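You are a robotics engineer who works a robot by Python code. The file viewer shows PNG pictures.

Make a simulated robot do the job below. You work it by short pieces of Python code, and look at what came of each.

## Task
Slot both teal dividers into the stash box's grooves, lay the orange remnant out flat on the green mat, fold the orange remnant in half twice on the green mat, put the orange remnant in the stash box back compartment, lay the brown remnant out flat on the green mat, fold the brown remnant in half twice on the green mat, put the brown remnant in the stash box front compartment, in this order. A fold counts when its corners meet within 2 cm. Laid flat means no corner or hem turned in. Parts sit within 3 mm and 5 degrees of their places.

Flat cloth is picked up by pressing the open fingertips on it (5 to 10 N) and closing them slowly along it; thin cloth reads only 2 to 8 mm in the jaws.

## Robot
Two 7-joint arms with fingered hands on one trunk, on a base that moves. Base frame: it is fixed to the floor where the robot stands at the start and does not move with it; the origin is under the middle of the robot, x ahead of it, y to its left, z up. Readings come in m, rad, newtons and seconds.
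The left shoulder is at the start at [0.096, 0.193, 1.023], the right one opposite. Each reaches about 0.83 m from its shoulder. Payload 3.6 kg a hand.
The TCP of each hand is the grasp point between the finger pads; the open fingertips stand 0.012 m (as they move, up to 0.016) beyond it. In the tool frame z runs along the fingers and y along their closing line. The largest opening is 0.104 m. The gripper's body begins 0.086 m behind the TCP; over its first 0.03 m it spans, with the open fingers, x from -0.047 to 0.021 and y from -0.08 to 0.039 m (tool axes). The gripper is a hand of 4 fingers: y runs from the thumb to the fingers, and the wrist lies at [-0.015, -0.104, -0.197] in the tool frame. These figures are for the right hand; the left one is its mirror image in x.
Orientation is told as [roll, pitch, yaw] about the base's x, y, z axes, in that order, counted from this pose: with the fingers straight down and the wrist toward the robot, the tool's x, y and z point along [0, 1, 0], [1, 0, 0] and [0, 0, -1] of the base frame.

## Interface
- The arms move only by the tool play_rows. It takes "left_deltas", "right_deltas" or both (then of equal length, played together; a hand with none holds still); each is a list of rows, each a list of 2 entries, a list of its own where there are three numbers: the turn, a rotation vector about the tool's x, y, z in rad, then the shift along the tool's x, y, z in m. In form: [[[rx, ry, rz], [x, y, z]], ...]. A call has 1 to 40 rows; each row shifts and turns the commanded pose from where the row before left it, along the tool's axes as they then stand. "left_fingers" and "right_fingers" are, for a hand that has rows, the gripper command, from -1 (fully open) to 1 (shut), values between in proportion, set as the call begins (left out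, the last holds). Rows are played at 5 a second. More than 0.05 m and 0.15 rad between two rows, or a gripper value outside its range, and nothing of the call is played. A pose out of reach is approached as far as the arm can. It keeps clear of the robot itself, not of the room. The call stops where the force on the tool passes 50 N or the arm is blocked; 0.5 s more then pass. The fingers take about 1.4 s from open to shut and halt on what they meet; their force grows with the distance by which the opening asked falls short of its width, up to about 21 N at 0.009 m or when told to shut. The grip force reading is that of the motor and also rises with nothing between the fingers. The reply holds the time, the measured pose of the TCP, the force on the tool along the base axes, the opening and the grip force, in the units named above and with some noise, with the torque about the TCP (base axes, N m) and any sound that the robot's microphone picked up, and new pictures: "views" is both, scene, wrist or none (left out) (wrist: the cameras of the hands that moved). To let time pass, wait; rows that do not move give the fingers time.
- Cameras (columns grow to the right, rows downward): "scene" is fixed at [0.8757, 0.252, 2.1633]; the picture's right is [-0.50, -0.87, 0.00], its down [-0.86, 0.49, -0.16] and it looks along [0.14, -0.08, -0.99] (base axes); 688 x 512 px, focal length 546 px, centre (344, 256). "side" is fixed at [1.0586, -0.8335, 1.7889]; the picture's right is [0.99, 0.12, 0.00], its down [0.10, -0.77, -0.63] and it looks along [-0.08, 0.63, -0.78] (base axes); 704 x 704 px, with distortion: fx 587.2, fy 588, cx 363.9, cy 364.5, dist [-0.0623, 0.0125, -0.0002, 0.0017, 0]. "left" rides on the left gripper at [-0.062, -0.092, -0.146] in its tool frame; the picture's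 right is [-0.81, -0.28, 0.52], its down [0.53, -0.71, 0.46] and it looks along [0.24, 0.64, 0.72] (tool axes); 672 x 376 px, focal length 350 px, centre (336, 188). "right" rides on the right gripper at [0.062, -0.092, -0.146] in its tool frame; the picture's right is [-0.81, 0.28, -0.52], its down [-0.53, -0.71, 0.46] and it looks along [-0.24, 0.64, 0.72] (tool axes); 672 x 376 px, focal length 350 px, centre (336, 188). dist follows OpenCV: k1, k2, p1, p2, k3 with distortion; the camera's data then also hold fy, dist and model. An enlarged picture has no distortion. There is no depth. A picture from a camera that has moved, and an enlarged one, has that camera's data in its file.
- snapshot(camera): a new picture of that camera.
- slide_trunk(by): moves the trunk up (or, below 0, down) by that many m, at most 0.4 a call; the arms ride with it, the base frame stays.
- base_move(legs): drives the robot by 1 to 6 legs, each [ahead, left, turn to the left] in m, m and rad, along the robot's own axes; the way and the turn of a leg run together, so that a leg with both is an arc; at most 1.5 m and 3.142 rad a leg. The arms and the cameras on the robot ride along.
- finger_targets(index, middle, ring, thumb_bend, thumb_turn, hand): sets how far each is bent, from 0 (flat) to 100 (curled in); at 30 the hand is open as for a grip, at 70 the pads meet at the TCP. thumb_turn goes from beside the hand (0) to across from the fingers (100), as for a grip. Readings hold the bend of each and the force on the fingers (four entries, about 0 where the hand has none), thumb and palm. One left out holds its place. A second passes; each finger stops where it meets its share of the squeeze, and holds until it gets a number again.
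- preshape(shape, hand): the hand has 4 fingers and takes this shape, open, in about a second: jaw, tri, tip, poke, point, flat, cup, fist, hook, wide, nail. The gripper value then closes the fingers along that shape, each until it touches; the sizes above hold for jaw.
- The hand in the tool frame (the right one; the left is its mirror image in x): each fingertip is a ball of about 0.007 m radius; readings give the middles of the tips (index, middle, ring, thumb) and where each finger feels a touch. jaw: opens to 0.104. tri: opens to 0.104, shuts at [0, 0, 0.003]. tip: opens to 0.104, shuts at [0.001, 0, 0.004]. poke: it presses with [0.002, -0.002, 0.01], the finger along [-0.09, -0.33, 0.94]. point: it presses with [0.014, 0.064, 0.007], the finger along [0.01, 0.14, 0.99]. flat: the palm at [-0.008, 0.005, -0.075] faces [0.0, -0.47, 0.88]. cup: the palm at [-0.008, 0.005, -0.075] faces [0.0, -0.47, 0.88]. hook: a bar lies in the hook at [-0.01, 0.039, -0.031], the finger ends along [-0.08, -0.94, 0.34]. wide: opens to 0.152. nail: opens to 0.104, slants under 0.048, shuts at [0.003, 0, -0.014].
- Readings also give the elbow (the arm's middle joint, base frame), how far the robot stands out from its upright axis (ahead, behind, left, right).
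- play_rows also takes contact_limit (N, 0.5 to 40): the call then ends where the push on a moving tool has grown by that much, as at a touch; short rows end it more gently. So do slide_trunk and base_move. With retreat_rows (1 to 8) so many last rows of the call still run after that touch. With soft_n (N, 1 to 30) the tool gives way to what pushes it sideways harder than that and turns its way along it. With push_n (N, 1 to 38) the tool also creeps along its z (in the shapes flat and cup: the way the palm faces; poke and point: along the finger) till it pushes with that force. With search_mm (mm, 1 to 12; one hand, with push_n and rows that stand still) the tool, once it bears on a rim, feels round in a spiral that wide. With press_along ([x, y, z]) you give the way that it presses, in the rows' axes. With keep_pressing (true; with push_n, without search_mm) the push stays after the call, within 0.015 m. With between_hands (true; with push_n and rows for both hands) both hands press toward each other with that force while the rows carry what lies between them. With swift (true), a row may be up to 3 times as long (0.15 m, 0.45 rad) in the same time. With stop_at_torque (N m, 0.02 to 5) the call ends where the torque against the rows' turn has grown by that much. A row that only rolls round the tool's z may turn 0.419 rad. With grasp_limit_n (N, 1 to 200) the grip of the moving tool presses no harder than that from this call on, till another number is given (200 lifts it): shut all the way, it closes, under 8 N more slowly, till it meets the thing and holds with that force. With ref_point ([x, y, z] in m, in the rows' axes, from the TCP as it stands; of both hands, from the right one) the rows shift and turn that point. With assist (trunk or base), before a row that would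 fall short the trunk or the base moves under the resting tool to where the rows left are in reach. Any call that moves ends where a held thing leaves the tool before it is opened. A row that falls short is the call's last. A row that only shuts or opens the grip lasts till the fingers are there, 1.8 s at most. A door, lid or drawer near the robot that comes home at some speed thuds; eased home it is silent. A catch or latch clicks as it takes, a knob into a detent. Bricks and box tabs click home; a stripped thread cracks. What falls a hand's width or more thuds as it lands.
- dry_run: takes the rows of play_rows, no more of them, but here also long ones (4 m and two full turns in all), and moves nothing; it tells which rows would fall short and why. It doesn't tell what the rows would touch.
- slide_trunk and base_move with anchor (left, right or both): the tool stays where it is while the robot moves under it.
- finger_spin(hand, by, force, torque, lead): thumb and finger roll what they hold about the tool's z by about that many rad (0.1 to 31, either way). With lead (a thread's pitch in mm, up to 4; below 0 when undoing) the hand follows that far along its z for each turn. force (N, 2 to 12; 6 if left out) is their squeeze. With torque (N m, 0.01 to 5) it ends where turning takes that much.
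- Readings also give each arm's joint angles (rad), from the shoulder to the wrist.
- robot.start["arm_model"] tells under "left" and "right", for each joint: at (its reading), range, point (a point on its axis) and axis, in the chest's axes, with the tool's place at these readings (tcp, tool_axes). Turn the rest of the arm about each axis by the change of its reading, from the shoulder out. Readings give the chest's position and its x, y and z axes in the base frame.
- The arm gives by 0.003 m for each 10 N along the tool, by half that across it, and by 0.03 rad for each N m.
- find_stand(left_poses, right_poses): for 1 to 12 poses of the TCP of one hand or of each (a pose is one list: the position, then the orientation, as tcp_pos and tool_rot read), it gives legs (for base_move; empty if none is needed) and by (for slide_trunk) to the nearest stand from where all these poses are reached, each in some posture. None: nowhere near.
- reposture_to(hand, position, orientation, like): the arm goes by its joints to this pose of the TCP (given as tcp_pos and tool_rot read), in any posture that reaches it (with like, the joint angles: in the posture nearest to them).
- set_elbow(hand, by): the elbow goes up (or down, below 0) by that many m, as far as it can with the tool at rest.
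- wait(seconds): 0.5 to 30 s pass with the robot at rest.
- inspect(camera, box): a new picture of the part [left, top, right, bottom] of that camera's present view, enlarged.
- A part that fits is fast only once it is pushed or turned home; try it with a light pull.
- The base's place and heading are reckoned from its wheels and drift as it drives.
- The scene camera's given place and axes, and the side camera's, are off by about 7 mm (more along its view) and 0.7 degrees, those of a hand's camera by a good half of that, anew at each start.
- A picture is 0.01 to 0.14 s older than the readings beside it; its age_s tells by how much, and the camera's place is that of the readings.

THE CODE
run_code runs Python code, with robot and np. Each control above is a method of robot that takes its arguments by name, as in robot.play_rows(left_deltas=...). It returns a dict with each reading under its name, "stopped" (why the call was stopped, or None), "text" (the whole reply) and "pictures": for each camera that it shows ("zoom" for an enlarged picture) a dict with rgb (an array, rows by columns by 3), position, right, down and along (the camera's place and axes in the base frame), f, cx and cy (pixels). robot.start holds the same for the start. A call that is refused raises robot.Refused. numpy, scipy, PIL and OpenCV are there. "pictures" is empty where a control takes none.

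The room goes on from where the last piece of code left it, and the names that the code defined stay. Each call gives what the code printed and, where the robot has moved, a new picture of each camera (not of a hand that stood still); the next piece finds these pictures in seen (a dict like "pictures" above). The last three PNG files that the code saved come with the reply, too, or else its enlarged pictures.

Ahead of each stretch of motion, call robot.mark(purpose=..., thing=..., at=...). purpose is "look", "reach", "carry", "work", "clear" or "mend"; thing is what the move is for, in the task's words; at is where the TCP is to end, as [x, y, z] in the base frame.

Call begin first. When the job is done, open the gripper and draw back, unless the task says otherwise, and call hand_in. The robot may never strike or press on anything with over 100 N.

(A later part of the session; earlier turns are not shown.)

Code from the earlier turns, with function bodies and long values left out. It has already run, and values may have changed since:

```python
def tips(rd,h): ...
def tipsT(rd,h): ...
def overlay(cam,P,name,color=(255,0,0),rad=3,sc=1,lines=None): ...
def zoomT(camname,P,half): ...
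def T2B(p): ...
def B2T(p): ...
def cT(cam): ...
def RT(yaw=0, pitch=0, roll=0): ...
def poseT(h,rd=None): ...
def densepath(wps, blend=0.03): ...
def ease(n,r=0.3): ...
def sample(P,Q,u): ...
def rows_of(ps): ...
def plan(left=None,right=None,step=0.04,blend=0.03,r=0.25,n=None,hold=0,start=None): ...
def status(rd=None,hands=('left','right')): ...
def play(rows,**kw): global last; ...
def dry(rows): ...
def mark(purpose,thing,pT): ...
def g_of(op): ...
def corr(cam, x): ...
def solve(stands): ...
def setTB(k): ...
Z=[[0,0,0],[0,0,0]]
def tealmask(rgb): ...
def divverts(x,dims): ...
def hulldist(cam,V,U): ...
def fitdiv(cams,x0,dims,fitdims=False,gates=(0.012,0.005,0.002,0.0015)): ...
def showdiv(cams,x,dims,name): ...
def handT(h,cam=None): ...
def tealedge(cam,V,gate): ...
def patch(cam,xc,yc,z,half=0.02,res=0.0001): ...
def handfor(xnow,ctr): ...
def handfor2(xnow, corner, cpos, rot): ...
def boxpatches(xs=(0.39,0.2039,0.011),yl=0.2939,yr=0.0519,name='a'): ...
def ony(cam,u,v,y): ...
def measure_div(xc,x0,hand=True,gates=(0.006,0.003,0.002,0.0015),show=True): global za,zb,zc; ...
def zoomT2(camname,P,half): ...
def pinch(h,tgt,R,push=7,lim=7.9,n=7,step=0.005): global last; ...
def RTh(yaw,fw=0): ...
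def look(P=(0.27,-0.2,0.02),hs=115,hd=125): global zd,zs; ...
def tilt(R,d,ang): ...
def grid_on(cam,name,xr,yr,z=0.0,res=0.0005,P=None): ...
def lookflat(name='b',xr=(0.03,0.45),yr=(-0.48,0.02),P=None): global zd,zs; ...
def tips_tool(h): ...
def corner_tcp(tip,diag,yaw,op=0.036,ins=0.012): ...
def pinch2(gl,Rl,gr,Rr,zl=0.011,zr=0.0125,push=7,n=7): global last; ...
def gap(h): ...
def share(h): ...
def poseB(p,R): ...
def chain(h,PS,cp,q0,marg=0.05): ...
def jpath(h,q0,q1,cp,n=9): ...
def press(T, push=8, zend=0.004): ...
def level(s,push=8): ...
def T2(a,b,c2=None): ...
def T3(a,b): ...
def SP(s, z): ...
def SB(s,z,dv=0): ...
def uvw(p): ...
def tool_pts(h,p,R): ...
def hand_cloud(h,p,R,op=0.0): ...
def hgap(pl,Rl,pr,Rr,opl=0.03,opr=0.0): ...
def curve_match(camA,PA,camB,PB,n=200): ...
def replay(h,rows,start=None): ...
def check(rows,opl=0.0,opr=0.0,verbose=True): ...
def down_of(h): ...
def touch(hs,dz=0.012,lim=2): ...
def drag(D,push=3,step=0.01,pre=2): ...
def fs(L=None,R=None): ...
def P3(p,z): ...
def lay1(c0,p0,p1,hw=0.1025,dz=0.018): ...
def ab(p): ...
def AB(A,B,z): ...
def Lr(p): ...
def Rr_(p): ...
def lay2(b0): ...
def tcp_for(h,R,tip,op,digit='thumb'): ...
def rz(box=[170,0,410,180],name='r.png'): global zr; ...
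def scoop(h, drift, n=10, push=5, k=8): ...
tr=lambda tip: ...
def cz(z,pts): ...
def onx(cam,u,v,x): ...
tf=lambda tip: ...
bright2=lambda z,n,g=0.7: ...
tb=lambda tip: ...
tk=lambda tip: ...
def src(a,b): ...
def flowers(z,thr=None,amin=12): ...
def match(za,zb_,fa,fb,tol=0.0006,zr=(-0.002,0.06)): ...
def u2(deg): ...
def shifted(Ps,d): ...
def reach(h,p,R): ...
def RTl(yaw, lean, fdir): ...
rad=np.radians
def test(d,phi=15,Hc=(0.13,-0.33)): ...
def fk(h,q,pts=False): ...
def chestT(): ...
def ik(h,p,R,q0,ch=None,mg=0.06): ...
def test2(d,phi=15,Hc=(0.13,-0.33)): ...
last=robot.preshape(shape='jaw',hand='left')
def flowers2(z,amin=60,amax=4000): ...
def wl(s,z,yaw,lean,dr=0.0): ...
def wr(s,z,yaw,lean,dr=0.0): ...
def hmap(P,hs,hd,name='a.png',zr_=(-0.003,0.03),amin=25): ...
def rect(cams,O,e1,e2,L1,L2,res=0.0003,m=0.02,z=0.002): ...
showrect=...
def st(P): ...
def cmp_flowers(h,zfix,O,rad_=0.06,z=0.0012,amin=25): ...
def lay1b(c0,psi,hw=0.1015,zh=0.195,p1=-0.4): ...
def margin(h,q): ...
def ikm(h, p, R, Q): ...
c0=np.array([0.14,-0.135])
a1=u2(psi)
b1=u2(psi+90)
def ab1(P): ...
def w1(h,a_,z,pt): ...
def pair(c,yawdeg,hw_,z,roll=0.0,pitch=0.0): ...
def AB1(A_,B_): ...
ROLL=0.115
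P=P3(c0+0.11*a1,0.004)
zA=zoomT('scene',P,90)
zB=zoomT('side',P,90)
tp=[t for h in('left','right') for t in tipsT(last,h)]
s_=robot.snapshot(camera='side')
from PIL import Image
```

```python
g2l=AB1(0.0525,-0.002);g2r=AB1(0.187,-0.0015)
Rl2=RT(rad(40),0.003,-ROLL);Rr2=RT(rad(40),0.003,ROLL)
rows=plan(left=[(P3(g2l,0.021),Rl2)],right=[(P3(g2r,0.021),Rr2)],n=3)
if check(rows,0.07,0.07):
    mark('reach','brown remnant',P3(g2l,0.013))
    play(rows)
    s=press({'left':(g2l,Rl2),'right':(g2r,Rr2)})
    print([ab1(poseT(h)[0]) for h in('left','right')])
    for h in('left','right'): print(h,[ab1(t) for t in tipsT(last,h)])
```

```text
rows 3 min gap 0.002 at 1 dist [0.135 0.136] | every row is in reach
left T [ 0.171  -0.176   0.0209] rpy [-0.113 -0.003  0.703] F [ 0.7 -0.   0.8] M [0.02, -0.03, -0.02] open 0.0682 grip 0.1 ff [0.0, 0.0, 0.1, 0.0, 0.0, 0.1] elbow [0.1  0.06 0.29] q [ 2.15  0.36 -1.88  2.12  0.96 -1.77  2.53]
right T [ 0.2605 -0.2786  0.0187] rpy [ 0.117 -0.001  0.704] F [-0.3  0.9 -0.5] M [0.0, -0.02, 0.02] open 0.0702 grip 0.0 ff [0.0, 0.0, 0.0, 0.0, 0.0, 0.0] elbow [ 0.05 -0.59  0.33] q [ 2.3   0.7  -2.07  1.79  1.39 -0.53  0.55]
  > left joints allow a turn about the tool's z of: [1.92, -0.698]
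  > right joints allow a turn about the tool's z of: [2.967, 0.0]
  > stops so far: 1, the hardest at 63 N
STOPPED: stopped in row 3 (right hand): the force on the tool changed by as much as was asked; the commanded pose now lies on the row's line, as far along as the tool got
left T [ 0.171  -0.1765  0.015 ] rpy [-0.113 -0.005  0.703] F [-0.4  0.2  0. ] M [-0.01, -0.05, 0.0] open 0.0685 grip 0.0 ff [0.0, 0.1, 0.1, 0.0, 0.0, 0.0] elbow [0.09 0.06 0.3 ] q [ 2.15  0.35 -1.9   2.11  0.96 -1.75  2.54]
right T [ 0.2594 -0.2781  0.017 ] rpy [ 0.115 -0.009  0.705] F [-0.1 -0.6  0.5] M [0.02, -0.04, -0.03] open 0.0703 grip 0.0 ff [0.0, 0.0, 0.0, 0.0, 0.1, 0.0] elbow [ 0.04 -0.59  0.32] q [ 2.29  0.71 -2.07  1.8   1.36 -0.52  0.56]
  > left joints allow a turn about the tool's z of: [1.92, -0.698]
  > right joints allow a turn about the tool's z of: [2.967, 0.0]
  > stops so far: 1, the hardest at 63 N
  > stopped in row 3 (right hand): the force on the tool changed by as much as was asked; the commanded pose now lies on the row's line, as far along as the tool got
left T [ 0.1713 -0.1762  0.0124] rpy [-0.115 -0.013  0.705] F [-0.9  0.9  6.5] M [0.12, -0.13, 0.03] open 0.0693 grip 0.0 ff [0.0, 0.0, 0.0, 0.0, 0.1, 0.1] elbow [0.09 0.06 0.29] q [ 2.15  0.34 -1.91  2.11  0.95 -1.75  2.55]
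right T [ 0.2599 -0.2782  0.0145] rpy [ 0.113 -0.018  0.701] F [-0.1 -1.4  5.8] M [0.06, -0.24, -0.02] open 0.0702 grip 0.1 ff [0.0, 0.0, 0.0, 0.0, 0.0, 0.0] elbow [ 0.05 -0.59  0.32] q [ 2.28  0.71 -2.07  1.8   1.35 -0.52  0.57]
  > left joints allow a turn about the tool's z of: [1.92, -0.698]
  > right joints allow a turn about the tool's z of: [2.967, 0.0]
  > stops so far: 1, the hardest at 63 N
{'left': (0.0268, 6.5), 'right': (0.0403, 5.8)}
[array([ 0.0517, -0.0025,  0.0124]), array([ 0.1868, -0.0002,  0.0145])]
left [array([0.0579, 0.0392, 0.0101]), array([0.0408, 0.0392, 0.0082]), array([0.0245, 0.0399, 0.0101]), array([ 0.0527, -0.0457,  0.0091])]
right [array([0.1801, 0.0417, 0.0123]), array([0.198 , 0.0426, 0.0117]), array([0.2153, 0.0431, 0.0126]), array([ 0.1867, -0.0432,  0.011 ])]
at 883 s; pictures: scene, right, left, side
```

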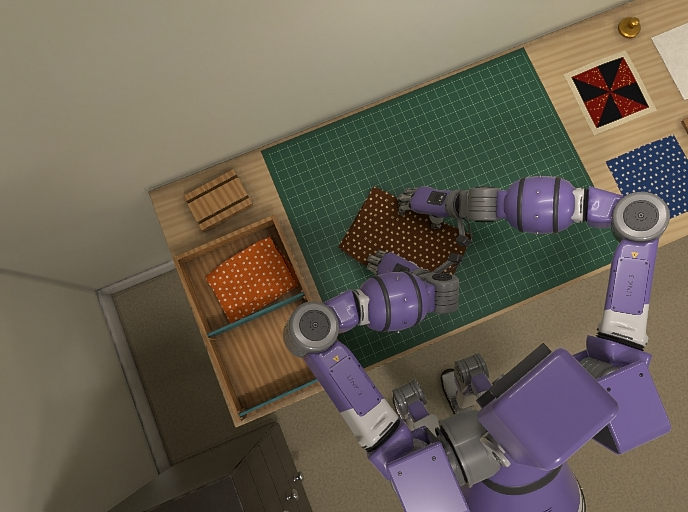

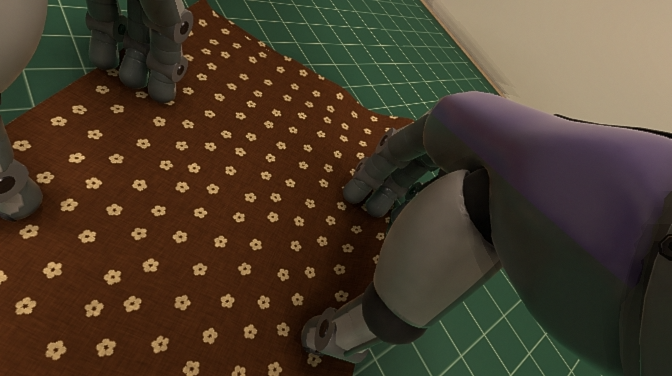

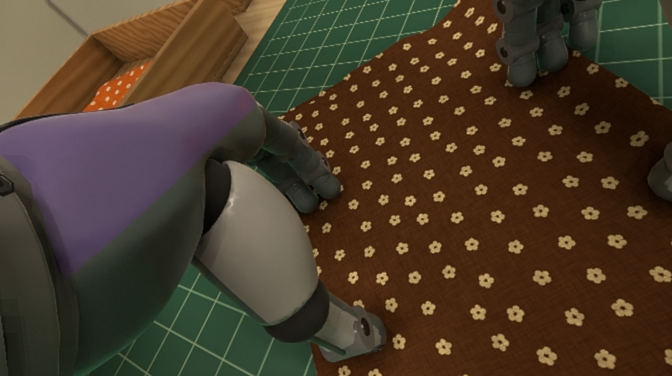

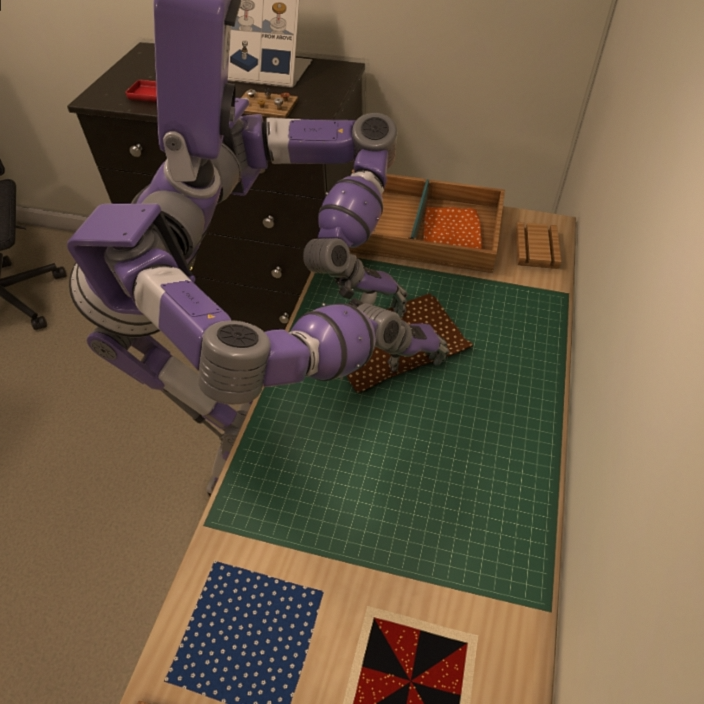

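```python
play({'left_deltas':[[[-0.011,0,0],[0,0,0]],Z,Z],'right_deltas':[[[-0.016,0,0],[0,0,0]],Z,Z]},push_n=8)
s={h:share(h) for h in('left','right')};print(s)
print([ab1(poseT(h)[0]) for h in('left','right')])
for h in('left','right'): print(h,[ab1(t) for t in tipsT(last,h)])
```

```text
left T [ 0.1716 -0.1759  0.0126] rpy [-0.116 -0.021  0.704] F [-0.4  0.2  8.5] M [0.15, -0.13, -0.03] open 0.0686 grip 0.0 ff [0.0, 0.0, 0.0, 0.0, 0.0, 0.0] elbow [0.09 0.06 0.29] q [ 2.15  0.34 -1.91  2.11  0.94 -1.76  2.55]
right T [ 0.2592 -0.2779  0.0147] rpy [ 0.114 -0.035  0.703] F [ 0.1 -2.   9.2] M [0.11, -0.35, -0.02] open 0.0706 grip 0.0 ff [0.0, 0.0, 0.0, 0.1, 0.0, 0.0] elbow [ 0.05 -0.6   0.32] q [ 2.27  0.72 -2.06  1.81  1.3  -0.5   0.6 ]
  > left joints allow a turn about the tool's z of: [1.92, -0.698]
  > right joints allow a turn about the tool's z of: [2.967, 0.0]
  > stops so far: 1, the hardest at 63 N
{'left': (0.0225, 8.5), 'right': (0.0384, 9.2)}
[array([ 0.0517, -0.0021,  0.0126]), array([ 0.186 , -0.0005,  0.0147])]
left [array([0.0579, 0.0395, 0.0106]), array([0.0408, 0.0396, 0.0088]), array([0.0245, 0.0403, 0.0106]), array([ 0.0526, -0.0453,  0.009 ])]
right [array([0.1793, 0.0414, 0.0131]), array([0.1973, 0.0417, 0.0103]), array([0.2145, 0.0428, 0.0134]), array([ 0.1861, -0.0435,  0.0103])]
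at 884 s; pictures: scene, side
```

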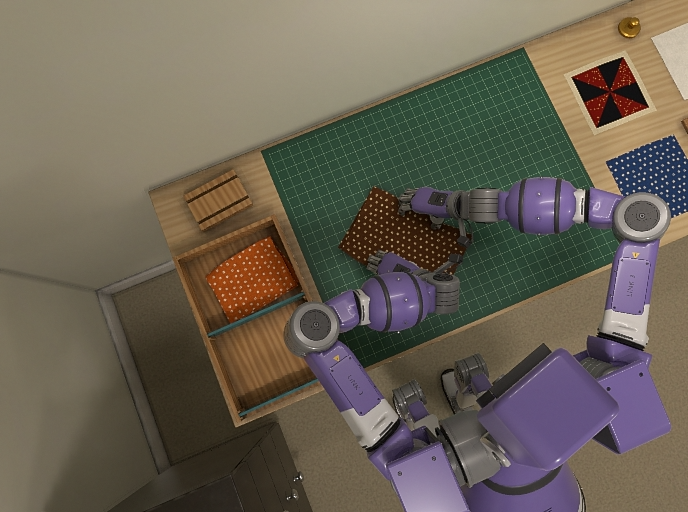

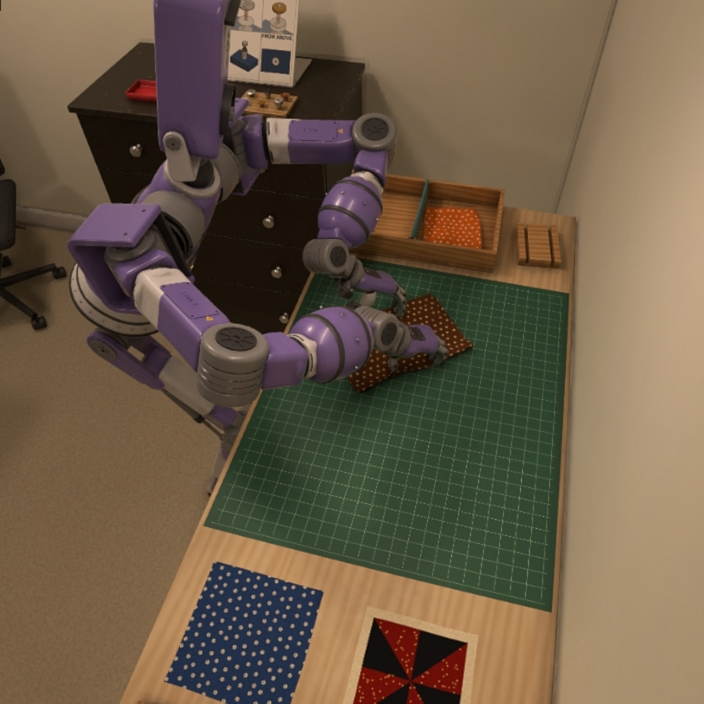

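```python
play({'left_deltas':[[[-0.011,0,0],[0,0,0]],Z,Z],'right_deltas':[[[-0.02,0,0],[0,0,0]],Z,Z]},push_n=8)
s={h:share(h) for h in('left','right')};print(s)
print([ab1(poseT(h)[0]) for h in('left','right')])
for h in('left','right'): print(h,[ab1(t) for t in tipsT(last,h)])
```

```text
left T [ 0.1714 -0.1774  0.0147] rpy [-0.117 -0.021  0.702] F [-1.4 -0.2  7.3] M [-0.15, 0.22, 0.0] open 0.0631 grip 1.1 ff [0.1, 0.0, 0.0, 0.1, 0.1, 0.0] elbow [0.09 0.06 0.29] q [ 2.15  0.34 -1.91  2.11  0.94 -1.76  2.55]
right T [ 0.259  -0.2775  0.0136] rpy [ 0.115 -0.037  0.7  ] F [1.9 0.1 7.5] M [-0.16, 0.27, 0.09] open 0.0708 grip 0.1 ff [0.0, 0.1, 0.0, 0.0, 0.0, 0.0] elbow [ 0.05 -0.6   0.32] q [ 2.27  0.72 -2.06  1.81  1.29 -0.5   0.61]
  > left joints allow a turn about the tool's z of: [1.92, -0.698]
  > right joints allow a turn about the tool's z of: [2.793, 0.0]
  > stops so far: 1, the hardest at 63 N
{'left': (-0.0365, 7.3), 'right': (-0.0418, 7.5)}
[array([ 0.0526, -0.0032,  0.0147]), array([ 0.1857, -0.0004,  0.0136])]
left [array([0.0586, 0.0321, 0.0124]), array([0.043 , 0.0348, 0.01  ]), array([0.0252, 0.0293, 0.0122]), array([ 0.0534, -0.0443,  0.0102])]
right [array([0.179 , 0.0415, 0.0122]), array([0.1967, 0.0431, 0.0089]), array([0.2136, 0.0417, 0.0121]), array([ 0.186 , -0.0437,  0.0088])]
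at 886 s; pictures: scene, left, side
```

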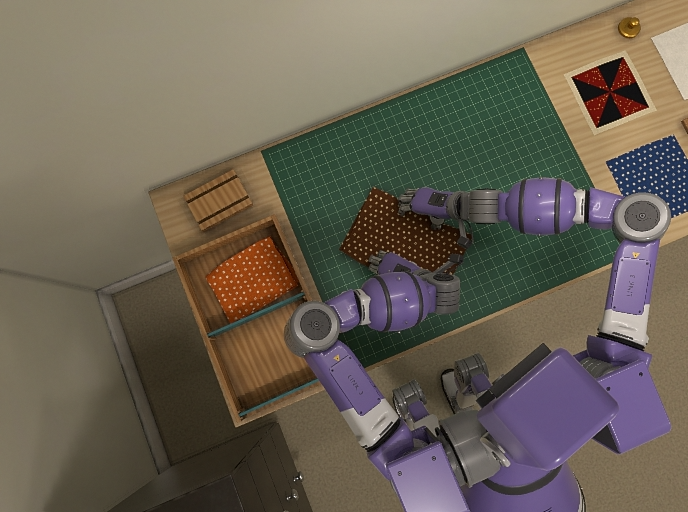

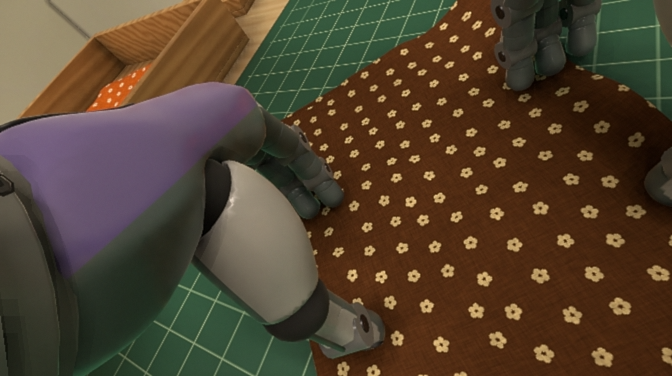

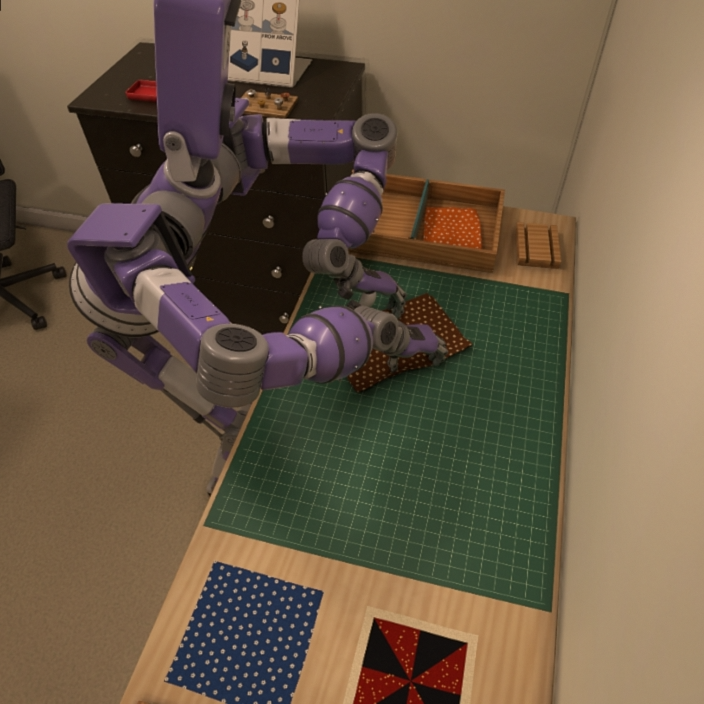

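```python
P=P3(c0+0.11*a1,0.004)
zA=zoomT('scene',P,90);zB=zoomT('side',P,90)
tp=[t for h in('left','right') for t in tipsT(last,h)]
showrect([zA,zB],c0-0.1375*b1,a1,b1,0.21,0.275,tp,z=0.003,res=0.00025)
cr=handT('right');bright2(cr,'c.png',0.5)
print(last['text'][:2500])
```

```text
t: 885.5
left_tcp_pos: [0.98, 0.0521, 0.835]
left_tool_rot: [-0.117, -0.021, 0.574]
left_force: [-1.4, 0.0, 7.3]
left_mean force: [-1.0, -0.06, 8.11]
left_moment: [-0.15, 0.22, 0.0]
left_opening: 0.0631
left_gripper_force: 1.1
left_shape: jaw
left_bend: [48.0, 46.0, 51.0, 44.0, 99.0]
left_finger forces: [0.1, 0.0, 0.0, 0.1, 0.1, 0.0]
left_fingertips: [[-0.0057, 0.0352, 0.0037], [0.01, 0.0379, 0.0043], [0.0274, 0.0325, -0.0001], [-0.0002, -0.0411, 0.0036]]
left_joint angles: [2.149, 0.337, -1.909, 2.11, 0.944, -1.763, 2.553]
left_elbow: [0.9337, 0.2942, 1.1124]
right_tcp_pos: [1.0541, -0.0582, 0.834]
right_tool_rot: [0.115, -0.037, 0.572]
right_force: [1.9, -0.1, 7.5]
right_mean force: [1.36, -0.83, 7.98]
right_moment: [-0.16, 0.27, 0.09]
right_opening: 0.0708
right_gripper_force: 0.1
right_shape: jaw
right_bend: [43.0, 43.0, 43.0, 43.0, 100.0]
right_finger forces: [0.0, 0.1, 0.0, 0.0, 0.0, 0.0]
right_fingertips: [[0.0062, 0.0418, 0.0037], [-0.0117, 0.0432, 0.005], [-0.0281, 0.0419, -0.0001], [-0.0007, -0.0434, 0.0032]]
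right_joint angles: [2.269, 0.724, -2.063, 1.813, 1.29, -0.503, 0.609]
right_elbow: [0.8039, -0.3471, 1.1369]
left joints allow a turn about the tool's z of: [1.92, -0.698]
right joints allow a turn about the tool's z of: [2.793, 0.0]
trunk travel left (down, up): [-0.348, 0.188]
robot x, y, heading: [0.5192, 0.073, -0.123]
stands out: [0.62, 0.274, 0.335, 0.455]
chest position: [0.5825, 0.0653, 1.1256]
chest axes: [[0.8442, -0.1055, -0.5256], [0.124, 0.9923, 0.0], [0.5215, -0.0652, 0.8508]]
stops so far: 1, the hardest at 63 N
at 886 s; pictures: a.png, b.png, c.png
```

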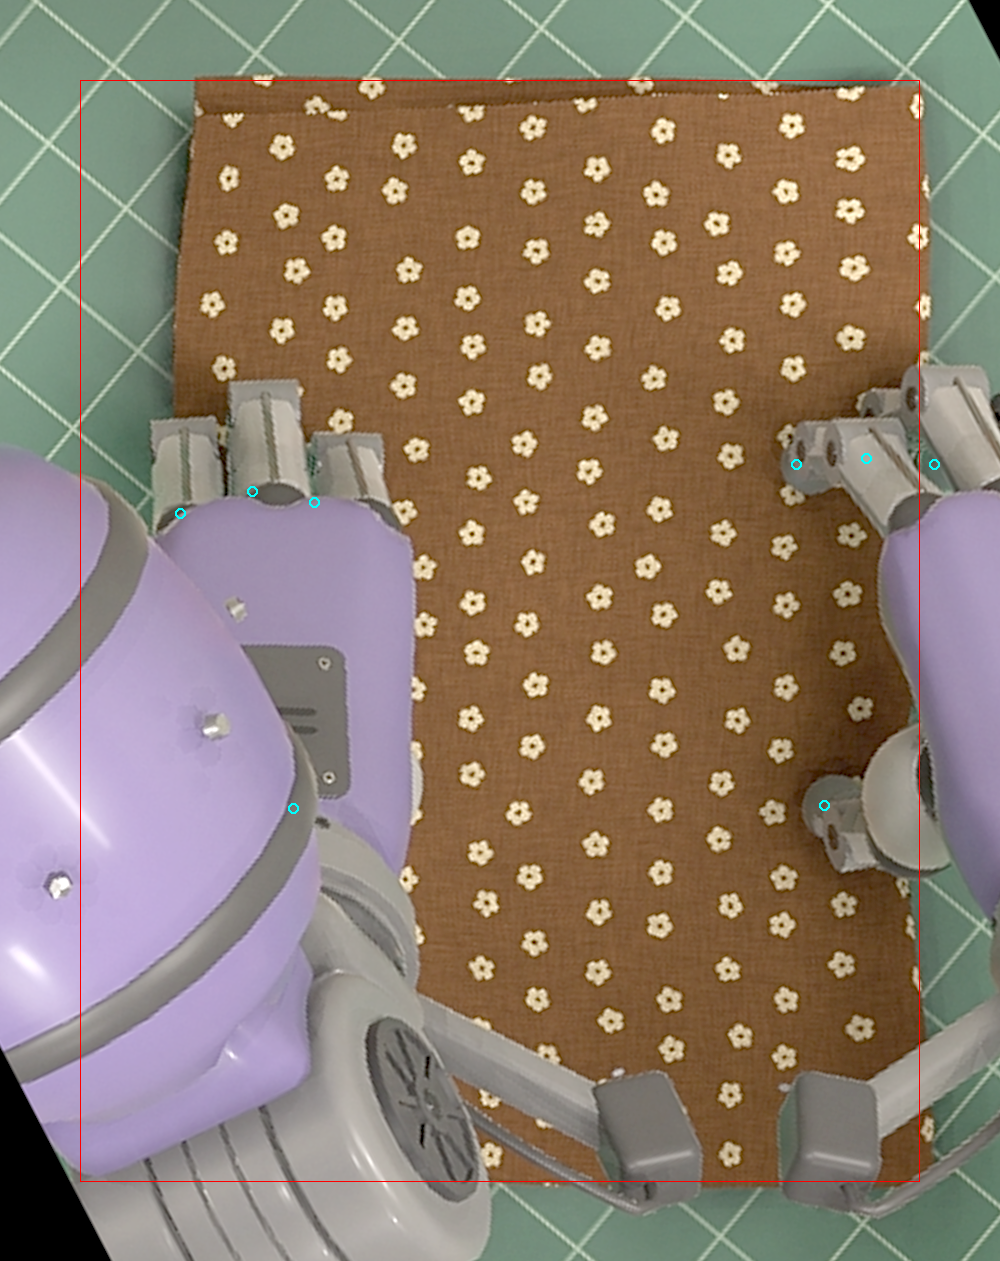

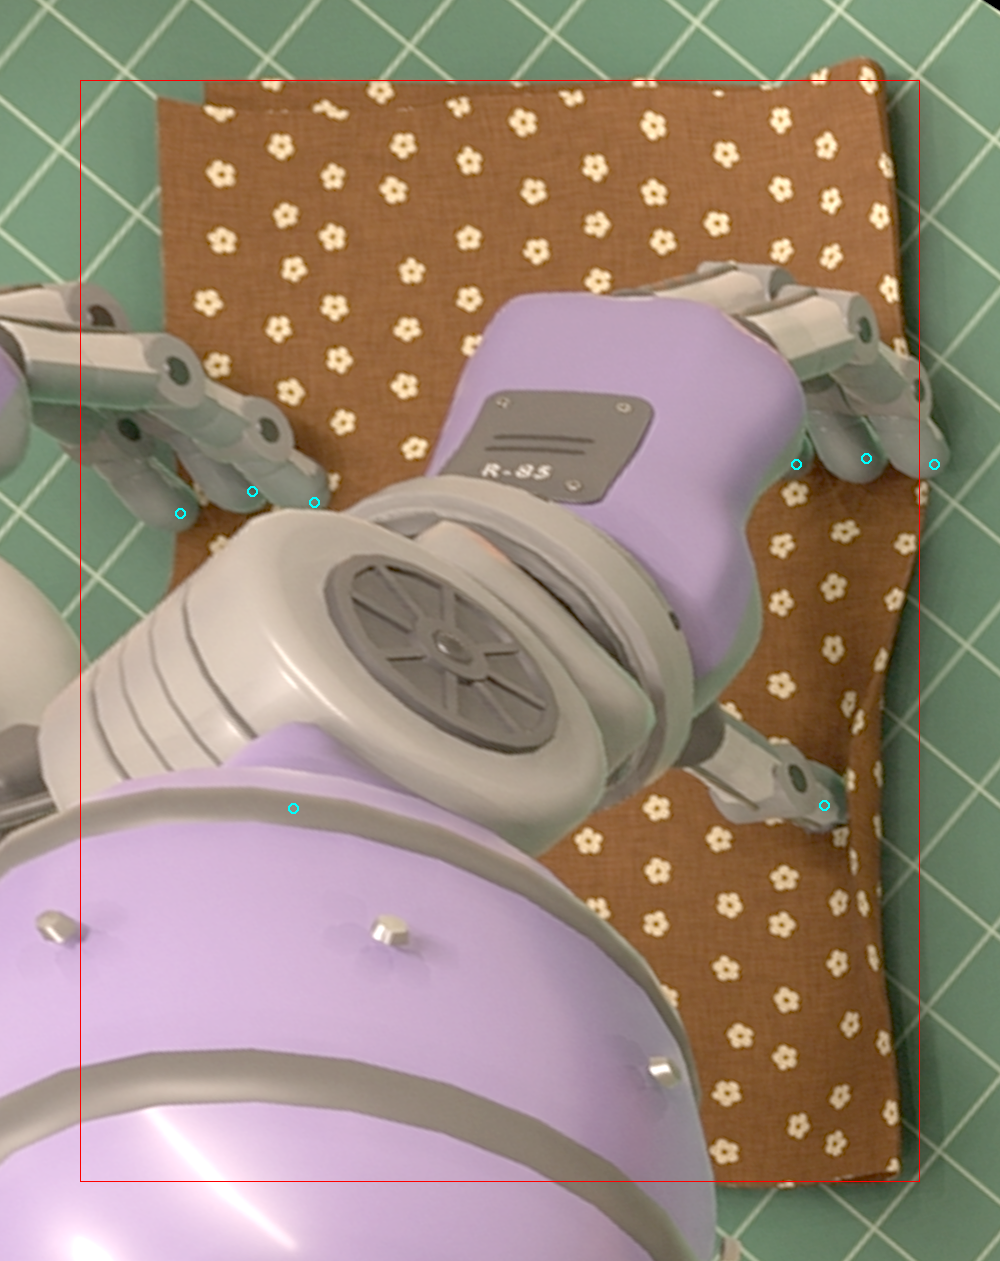

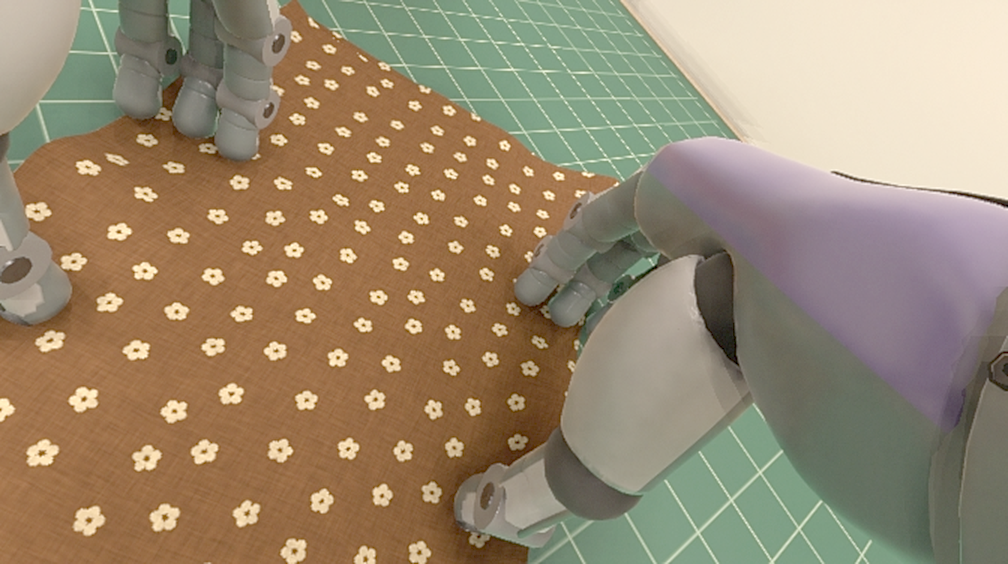

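```python
play({'left_deltas':[[[0.008,0,0],[0,0,0]],Z],'right_deltas':[[[0.009,0,0],[0,0,0]],Z]},push_n=7)
s={h:share(h) for h in('left','right')};print(s)
print([ab1(poseT(h)[0]) for h in('left','right')])
for h in('left','right'): print(h,[ab1(t) for t in tipsT(last,h)])
```

```text
left T [ 0.1715 -0.1767  0.0134] rpy [-0.119 -0.018  0.704] F [-0.3  0.8  5.6] M [-0.08, 0.16, -0.03] open 0.0631 grip 0.7 ff [0.1, 0.0, 0.0, 0.0, 0.1, 0.0] elbow [0.09 0.06 0.29] q [ 2.15  0.34 -1.91  2.11  0.94 -1.76  2.56]
right T [ 0.2592 -0.2777  0.0135] rpy [ 0.112 -0.031  0.703] F [ 0.5 -1.1  8. ] M [-0.23, 0.26, 0.02] open 0.071 grip 0.0 ff [0.0, 0.0, 0.0, 0.0, 0.0, 0.0] elbow [ 0.05 -0.6   0.32] q [ 2.27  0.72 -2.06  1.81  1.3  -0.51  0.6 ]
  > left joints allow a turn about the tool's z of: [1.92, -0.698]
  > right joints allow a turn about the tool's z of: [2.967, 0.0]
  > stops so far: 1, the hardest at 63 N
{'left': (-0.0317, 5.6), 'right': (-0.0429, 8.0)}
[array([ 0.0522, -0.0027,  0.0134]), array([ 0.1859, -0.0004,  0.0135])]
left [array([0.0583, 0.0336, 0.0107]), array([0.041 , 0.035 , 0.0095]), array([0.0251, 0.0289, 0.0108]), array([ 0.0523, -0.0446,  0.0098])]
right [array([0.1791, 0.0415, 0.0119]), array([0.1965, 0.0409, 0.01  ]), array([0.2137, 0.0417, 0.0118]), array([ 0.1849, -0.0436,  0.0094])]
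at 887 s; pictures: scene, side
```

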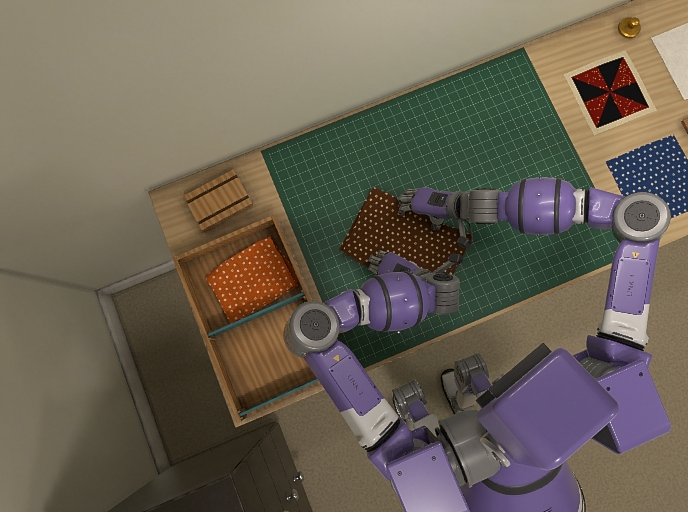

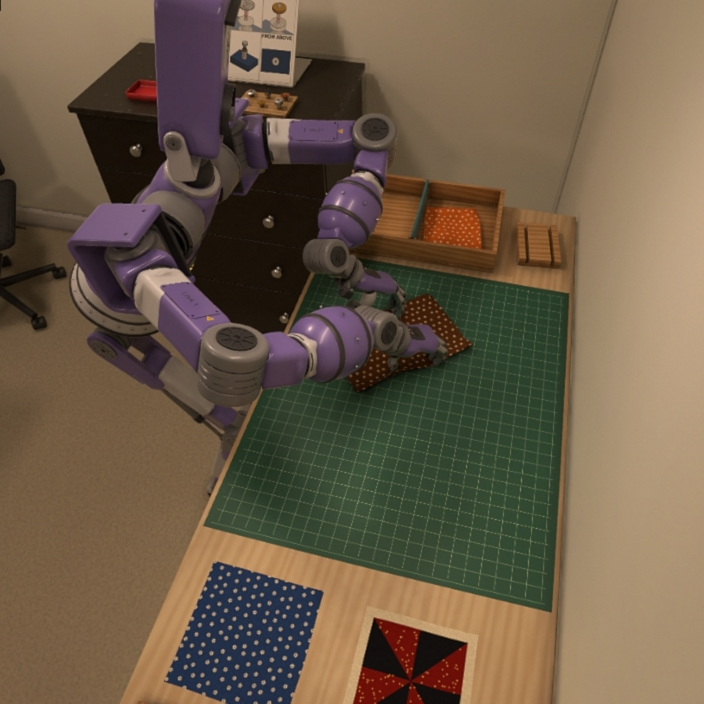

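```python
play({'left_deltas':[[[0.009,0,0],[0,0,0]],Z],'right_deltas':[[[0.016,0,0],[0,0,0]],Z]},push_n=7)
s={h:share(h) for h in('left','right')};print(s)
print([ab1(poseT(h)[0]) for h in('left','right')])
for h in('left','right'): print(h,[ab1(t) for t in tipsT(last,h)])
```

```text
left T [ 0.1715 -0.1766  0.0131] rpy [-0.117 -0.008  0.697] F [-0.3  0.7  6.5] M [0.05, 0.03, 0.02] open 0.0632 grip 0.2 ff [0.0, 0.1, 0.0, 0.0, 0.1, 0.0] elbow [0.09 0.06 0.29] q [ 2.15  0.35 -1.91  2.11  0.94 -1.75  2.54]
right T [ 0.2593 -0.2775  0.0131] rpy [ 0.114 -0.02   0.704] F [ 0.5 -0.7  5.4] M [-0.01, -0.04, 0.02] open 0.0711 grip 0.2 ff [0.0, 0.0, 0.0, 0.0, 0.0, 0.0] elbow [ 0.05 -0.59  0.32] q [ 2.27  0.71 -2.06  1.8   1.32 -0.51  0.58]
  > left joints allow a turn about the tool's z of: [1.92, -0.698]
  > right joints allow a turn about the tool's z of: [2.967, 0.0]
  > stops so far: 1, the hardest at 63 N
{'left': (0.0003, 6.5), 'right': (0.0052, 5.4)}
[array([ 0.0521, -0.0026,  0.0131]), array([ 0.1859, -0.0002,  0.0131])]
left [array([0.0584, 0.0336, 0.01  ]), array([0.0411, 0.0351, 0.0088]), array([0.0252, 0.0292, 0.0102]), array([ 0.0519, -0.0446,  0.0099])]
right [array([0.1791, 0.0417, 0.011 ]), array([0.1965, 0.0411, 0.0091]), array([0.2136, 0.042 , 0.0109]), array([ 0.185 , -0.0434,  0.0095])]
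at 888 s; pictures: scene, side
```

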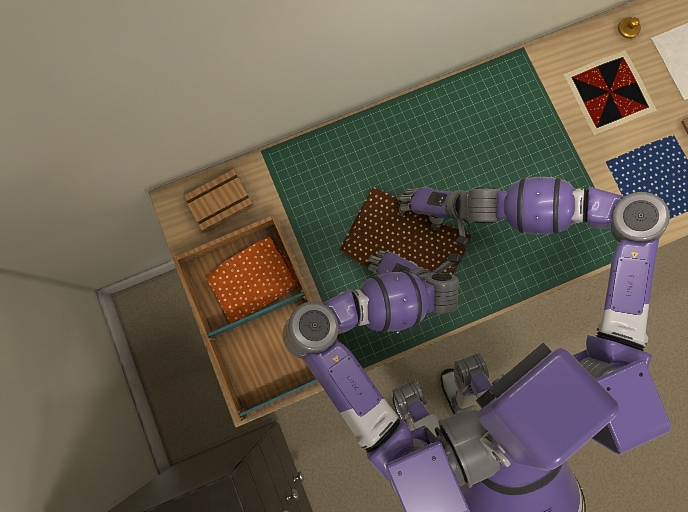

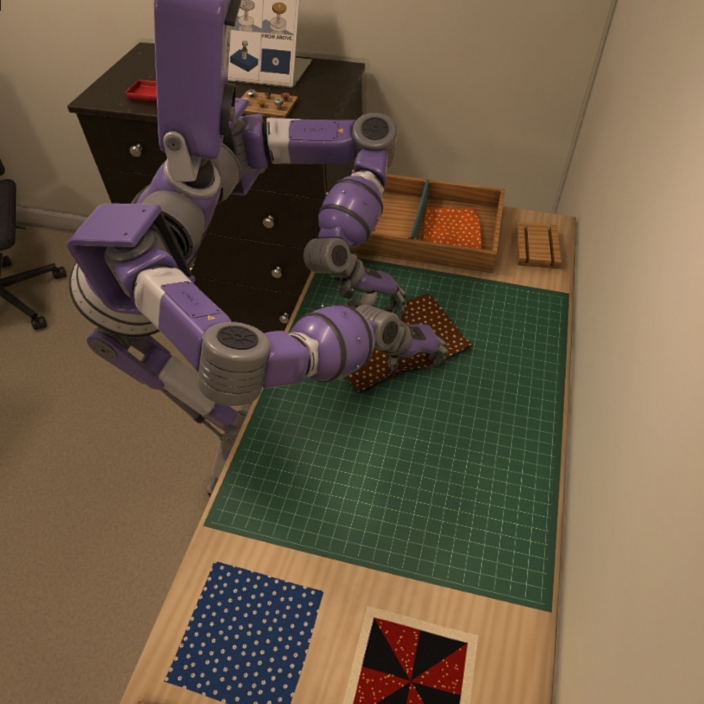

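```python
mark('work','brown remnant',poseT('left')[0])
play({h+'_deltas':[Z]*11 for h in('left','right')},push_n=7,left_fingers=1,right_fingers=1,grasp_limit_n=7.9)
print(gap('left'),gap('right'),[ab1(poseT(h)[0]) for h in('left','right')])
for h in('left','right'): print(h,[ab1(t) for t in tipsT(last,h)])
P=P3(c0+0.11*a1,0.004)
zA=zoomT('scene',P,90);zB=zoomT('side',P,90)
tp=[t for h in('left','right') for t in tipsT(last,h)]
showrect([zA,zB],c0-0.1375*b1,a1,b1,0.21,0.275,tp,z=0.003,res=0.00025)
cr=handT('right');bright2(cr,'c.png',0.5)
```

```text
left T [ 0.172  -0.1778  0.013 ] rpy [-0.117 -0.012  0.696] F [0.8 0.8 7.7] M [0.11, -0.02, -0.01] open 0.0173 grip 7.6 ff [0.1, 0.0, 0.0, 0.0, 0.0, 0.0] elbow [0.09 0.06 0.29] q [ 2.14  0.35 -1.91  2.11  0.94 -1.75  2.54]
right T [ 0.2593 -0.2771  0.0135] rpy [ 0.116 -0.018  0.702] F [0.3 0.8 6.9] M [-0.03, 0.04, 0.03] open 0.0075 grip 0.0 ff [0.0, 0.0, 0.1, 0.1, 0.0, 0.0] elbow [ 0.05 -0.59  0.32] q [ 2.27  0.71 -2.06  1.8   1.33 -0.52  0.58]
  > left joints allow a turn about the tool's z of: [1.92, -0.698]
  > right joints allow a turn about the tool's z of: [2.967, 0.0]
  > stops so far: 1, the hardest at 63 N
0.0209 0.0247 [array([ 0.0534, -0.003 ,  0.013 ]), array([0.1856, 0.    , 0.0135])]
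left [array([0.0594, 0.0068, 0.0118]), array([0.042 , 0.0089, 0.0101]), array([0.0268, 0.0061, 0.0096]), array([ 0.0546, -0.0131,  0.0126])]
right [array([0.1771, 0.0022, 0.0099]), array([0.1961, 0.0111, 0.009 ]), array([ 0.2122, -0.0008,  0.0096]), array([ 0.1857, -0.0181,  0.0102])]
at 892 s; pictures: scene, right, left, side, a.png, b.png, c.png
```

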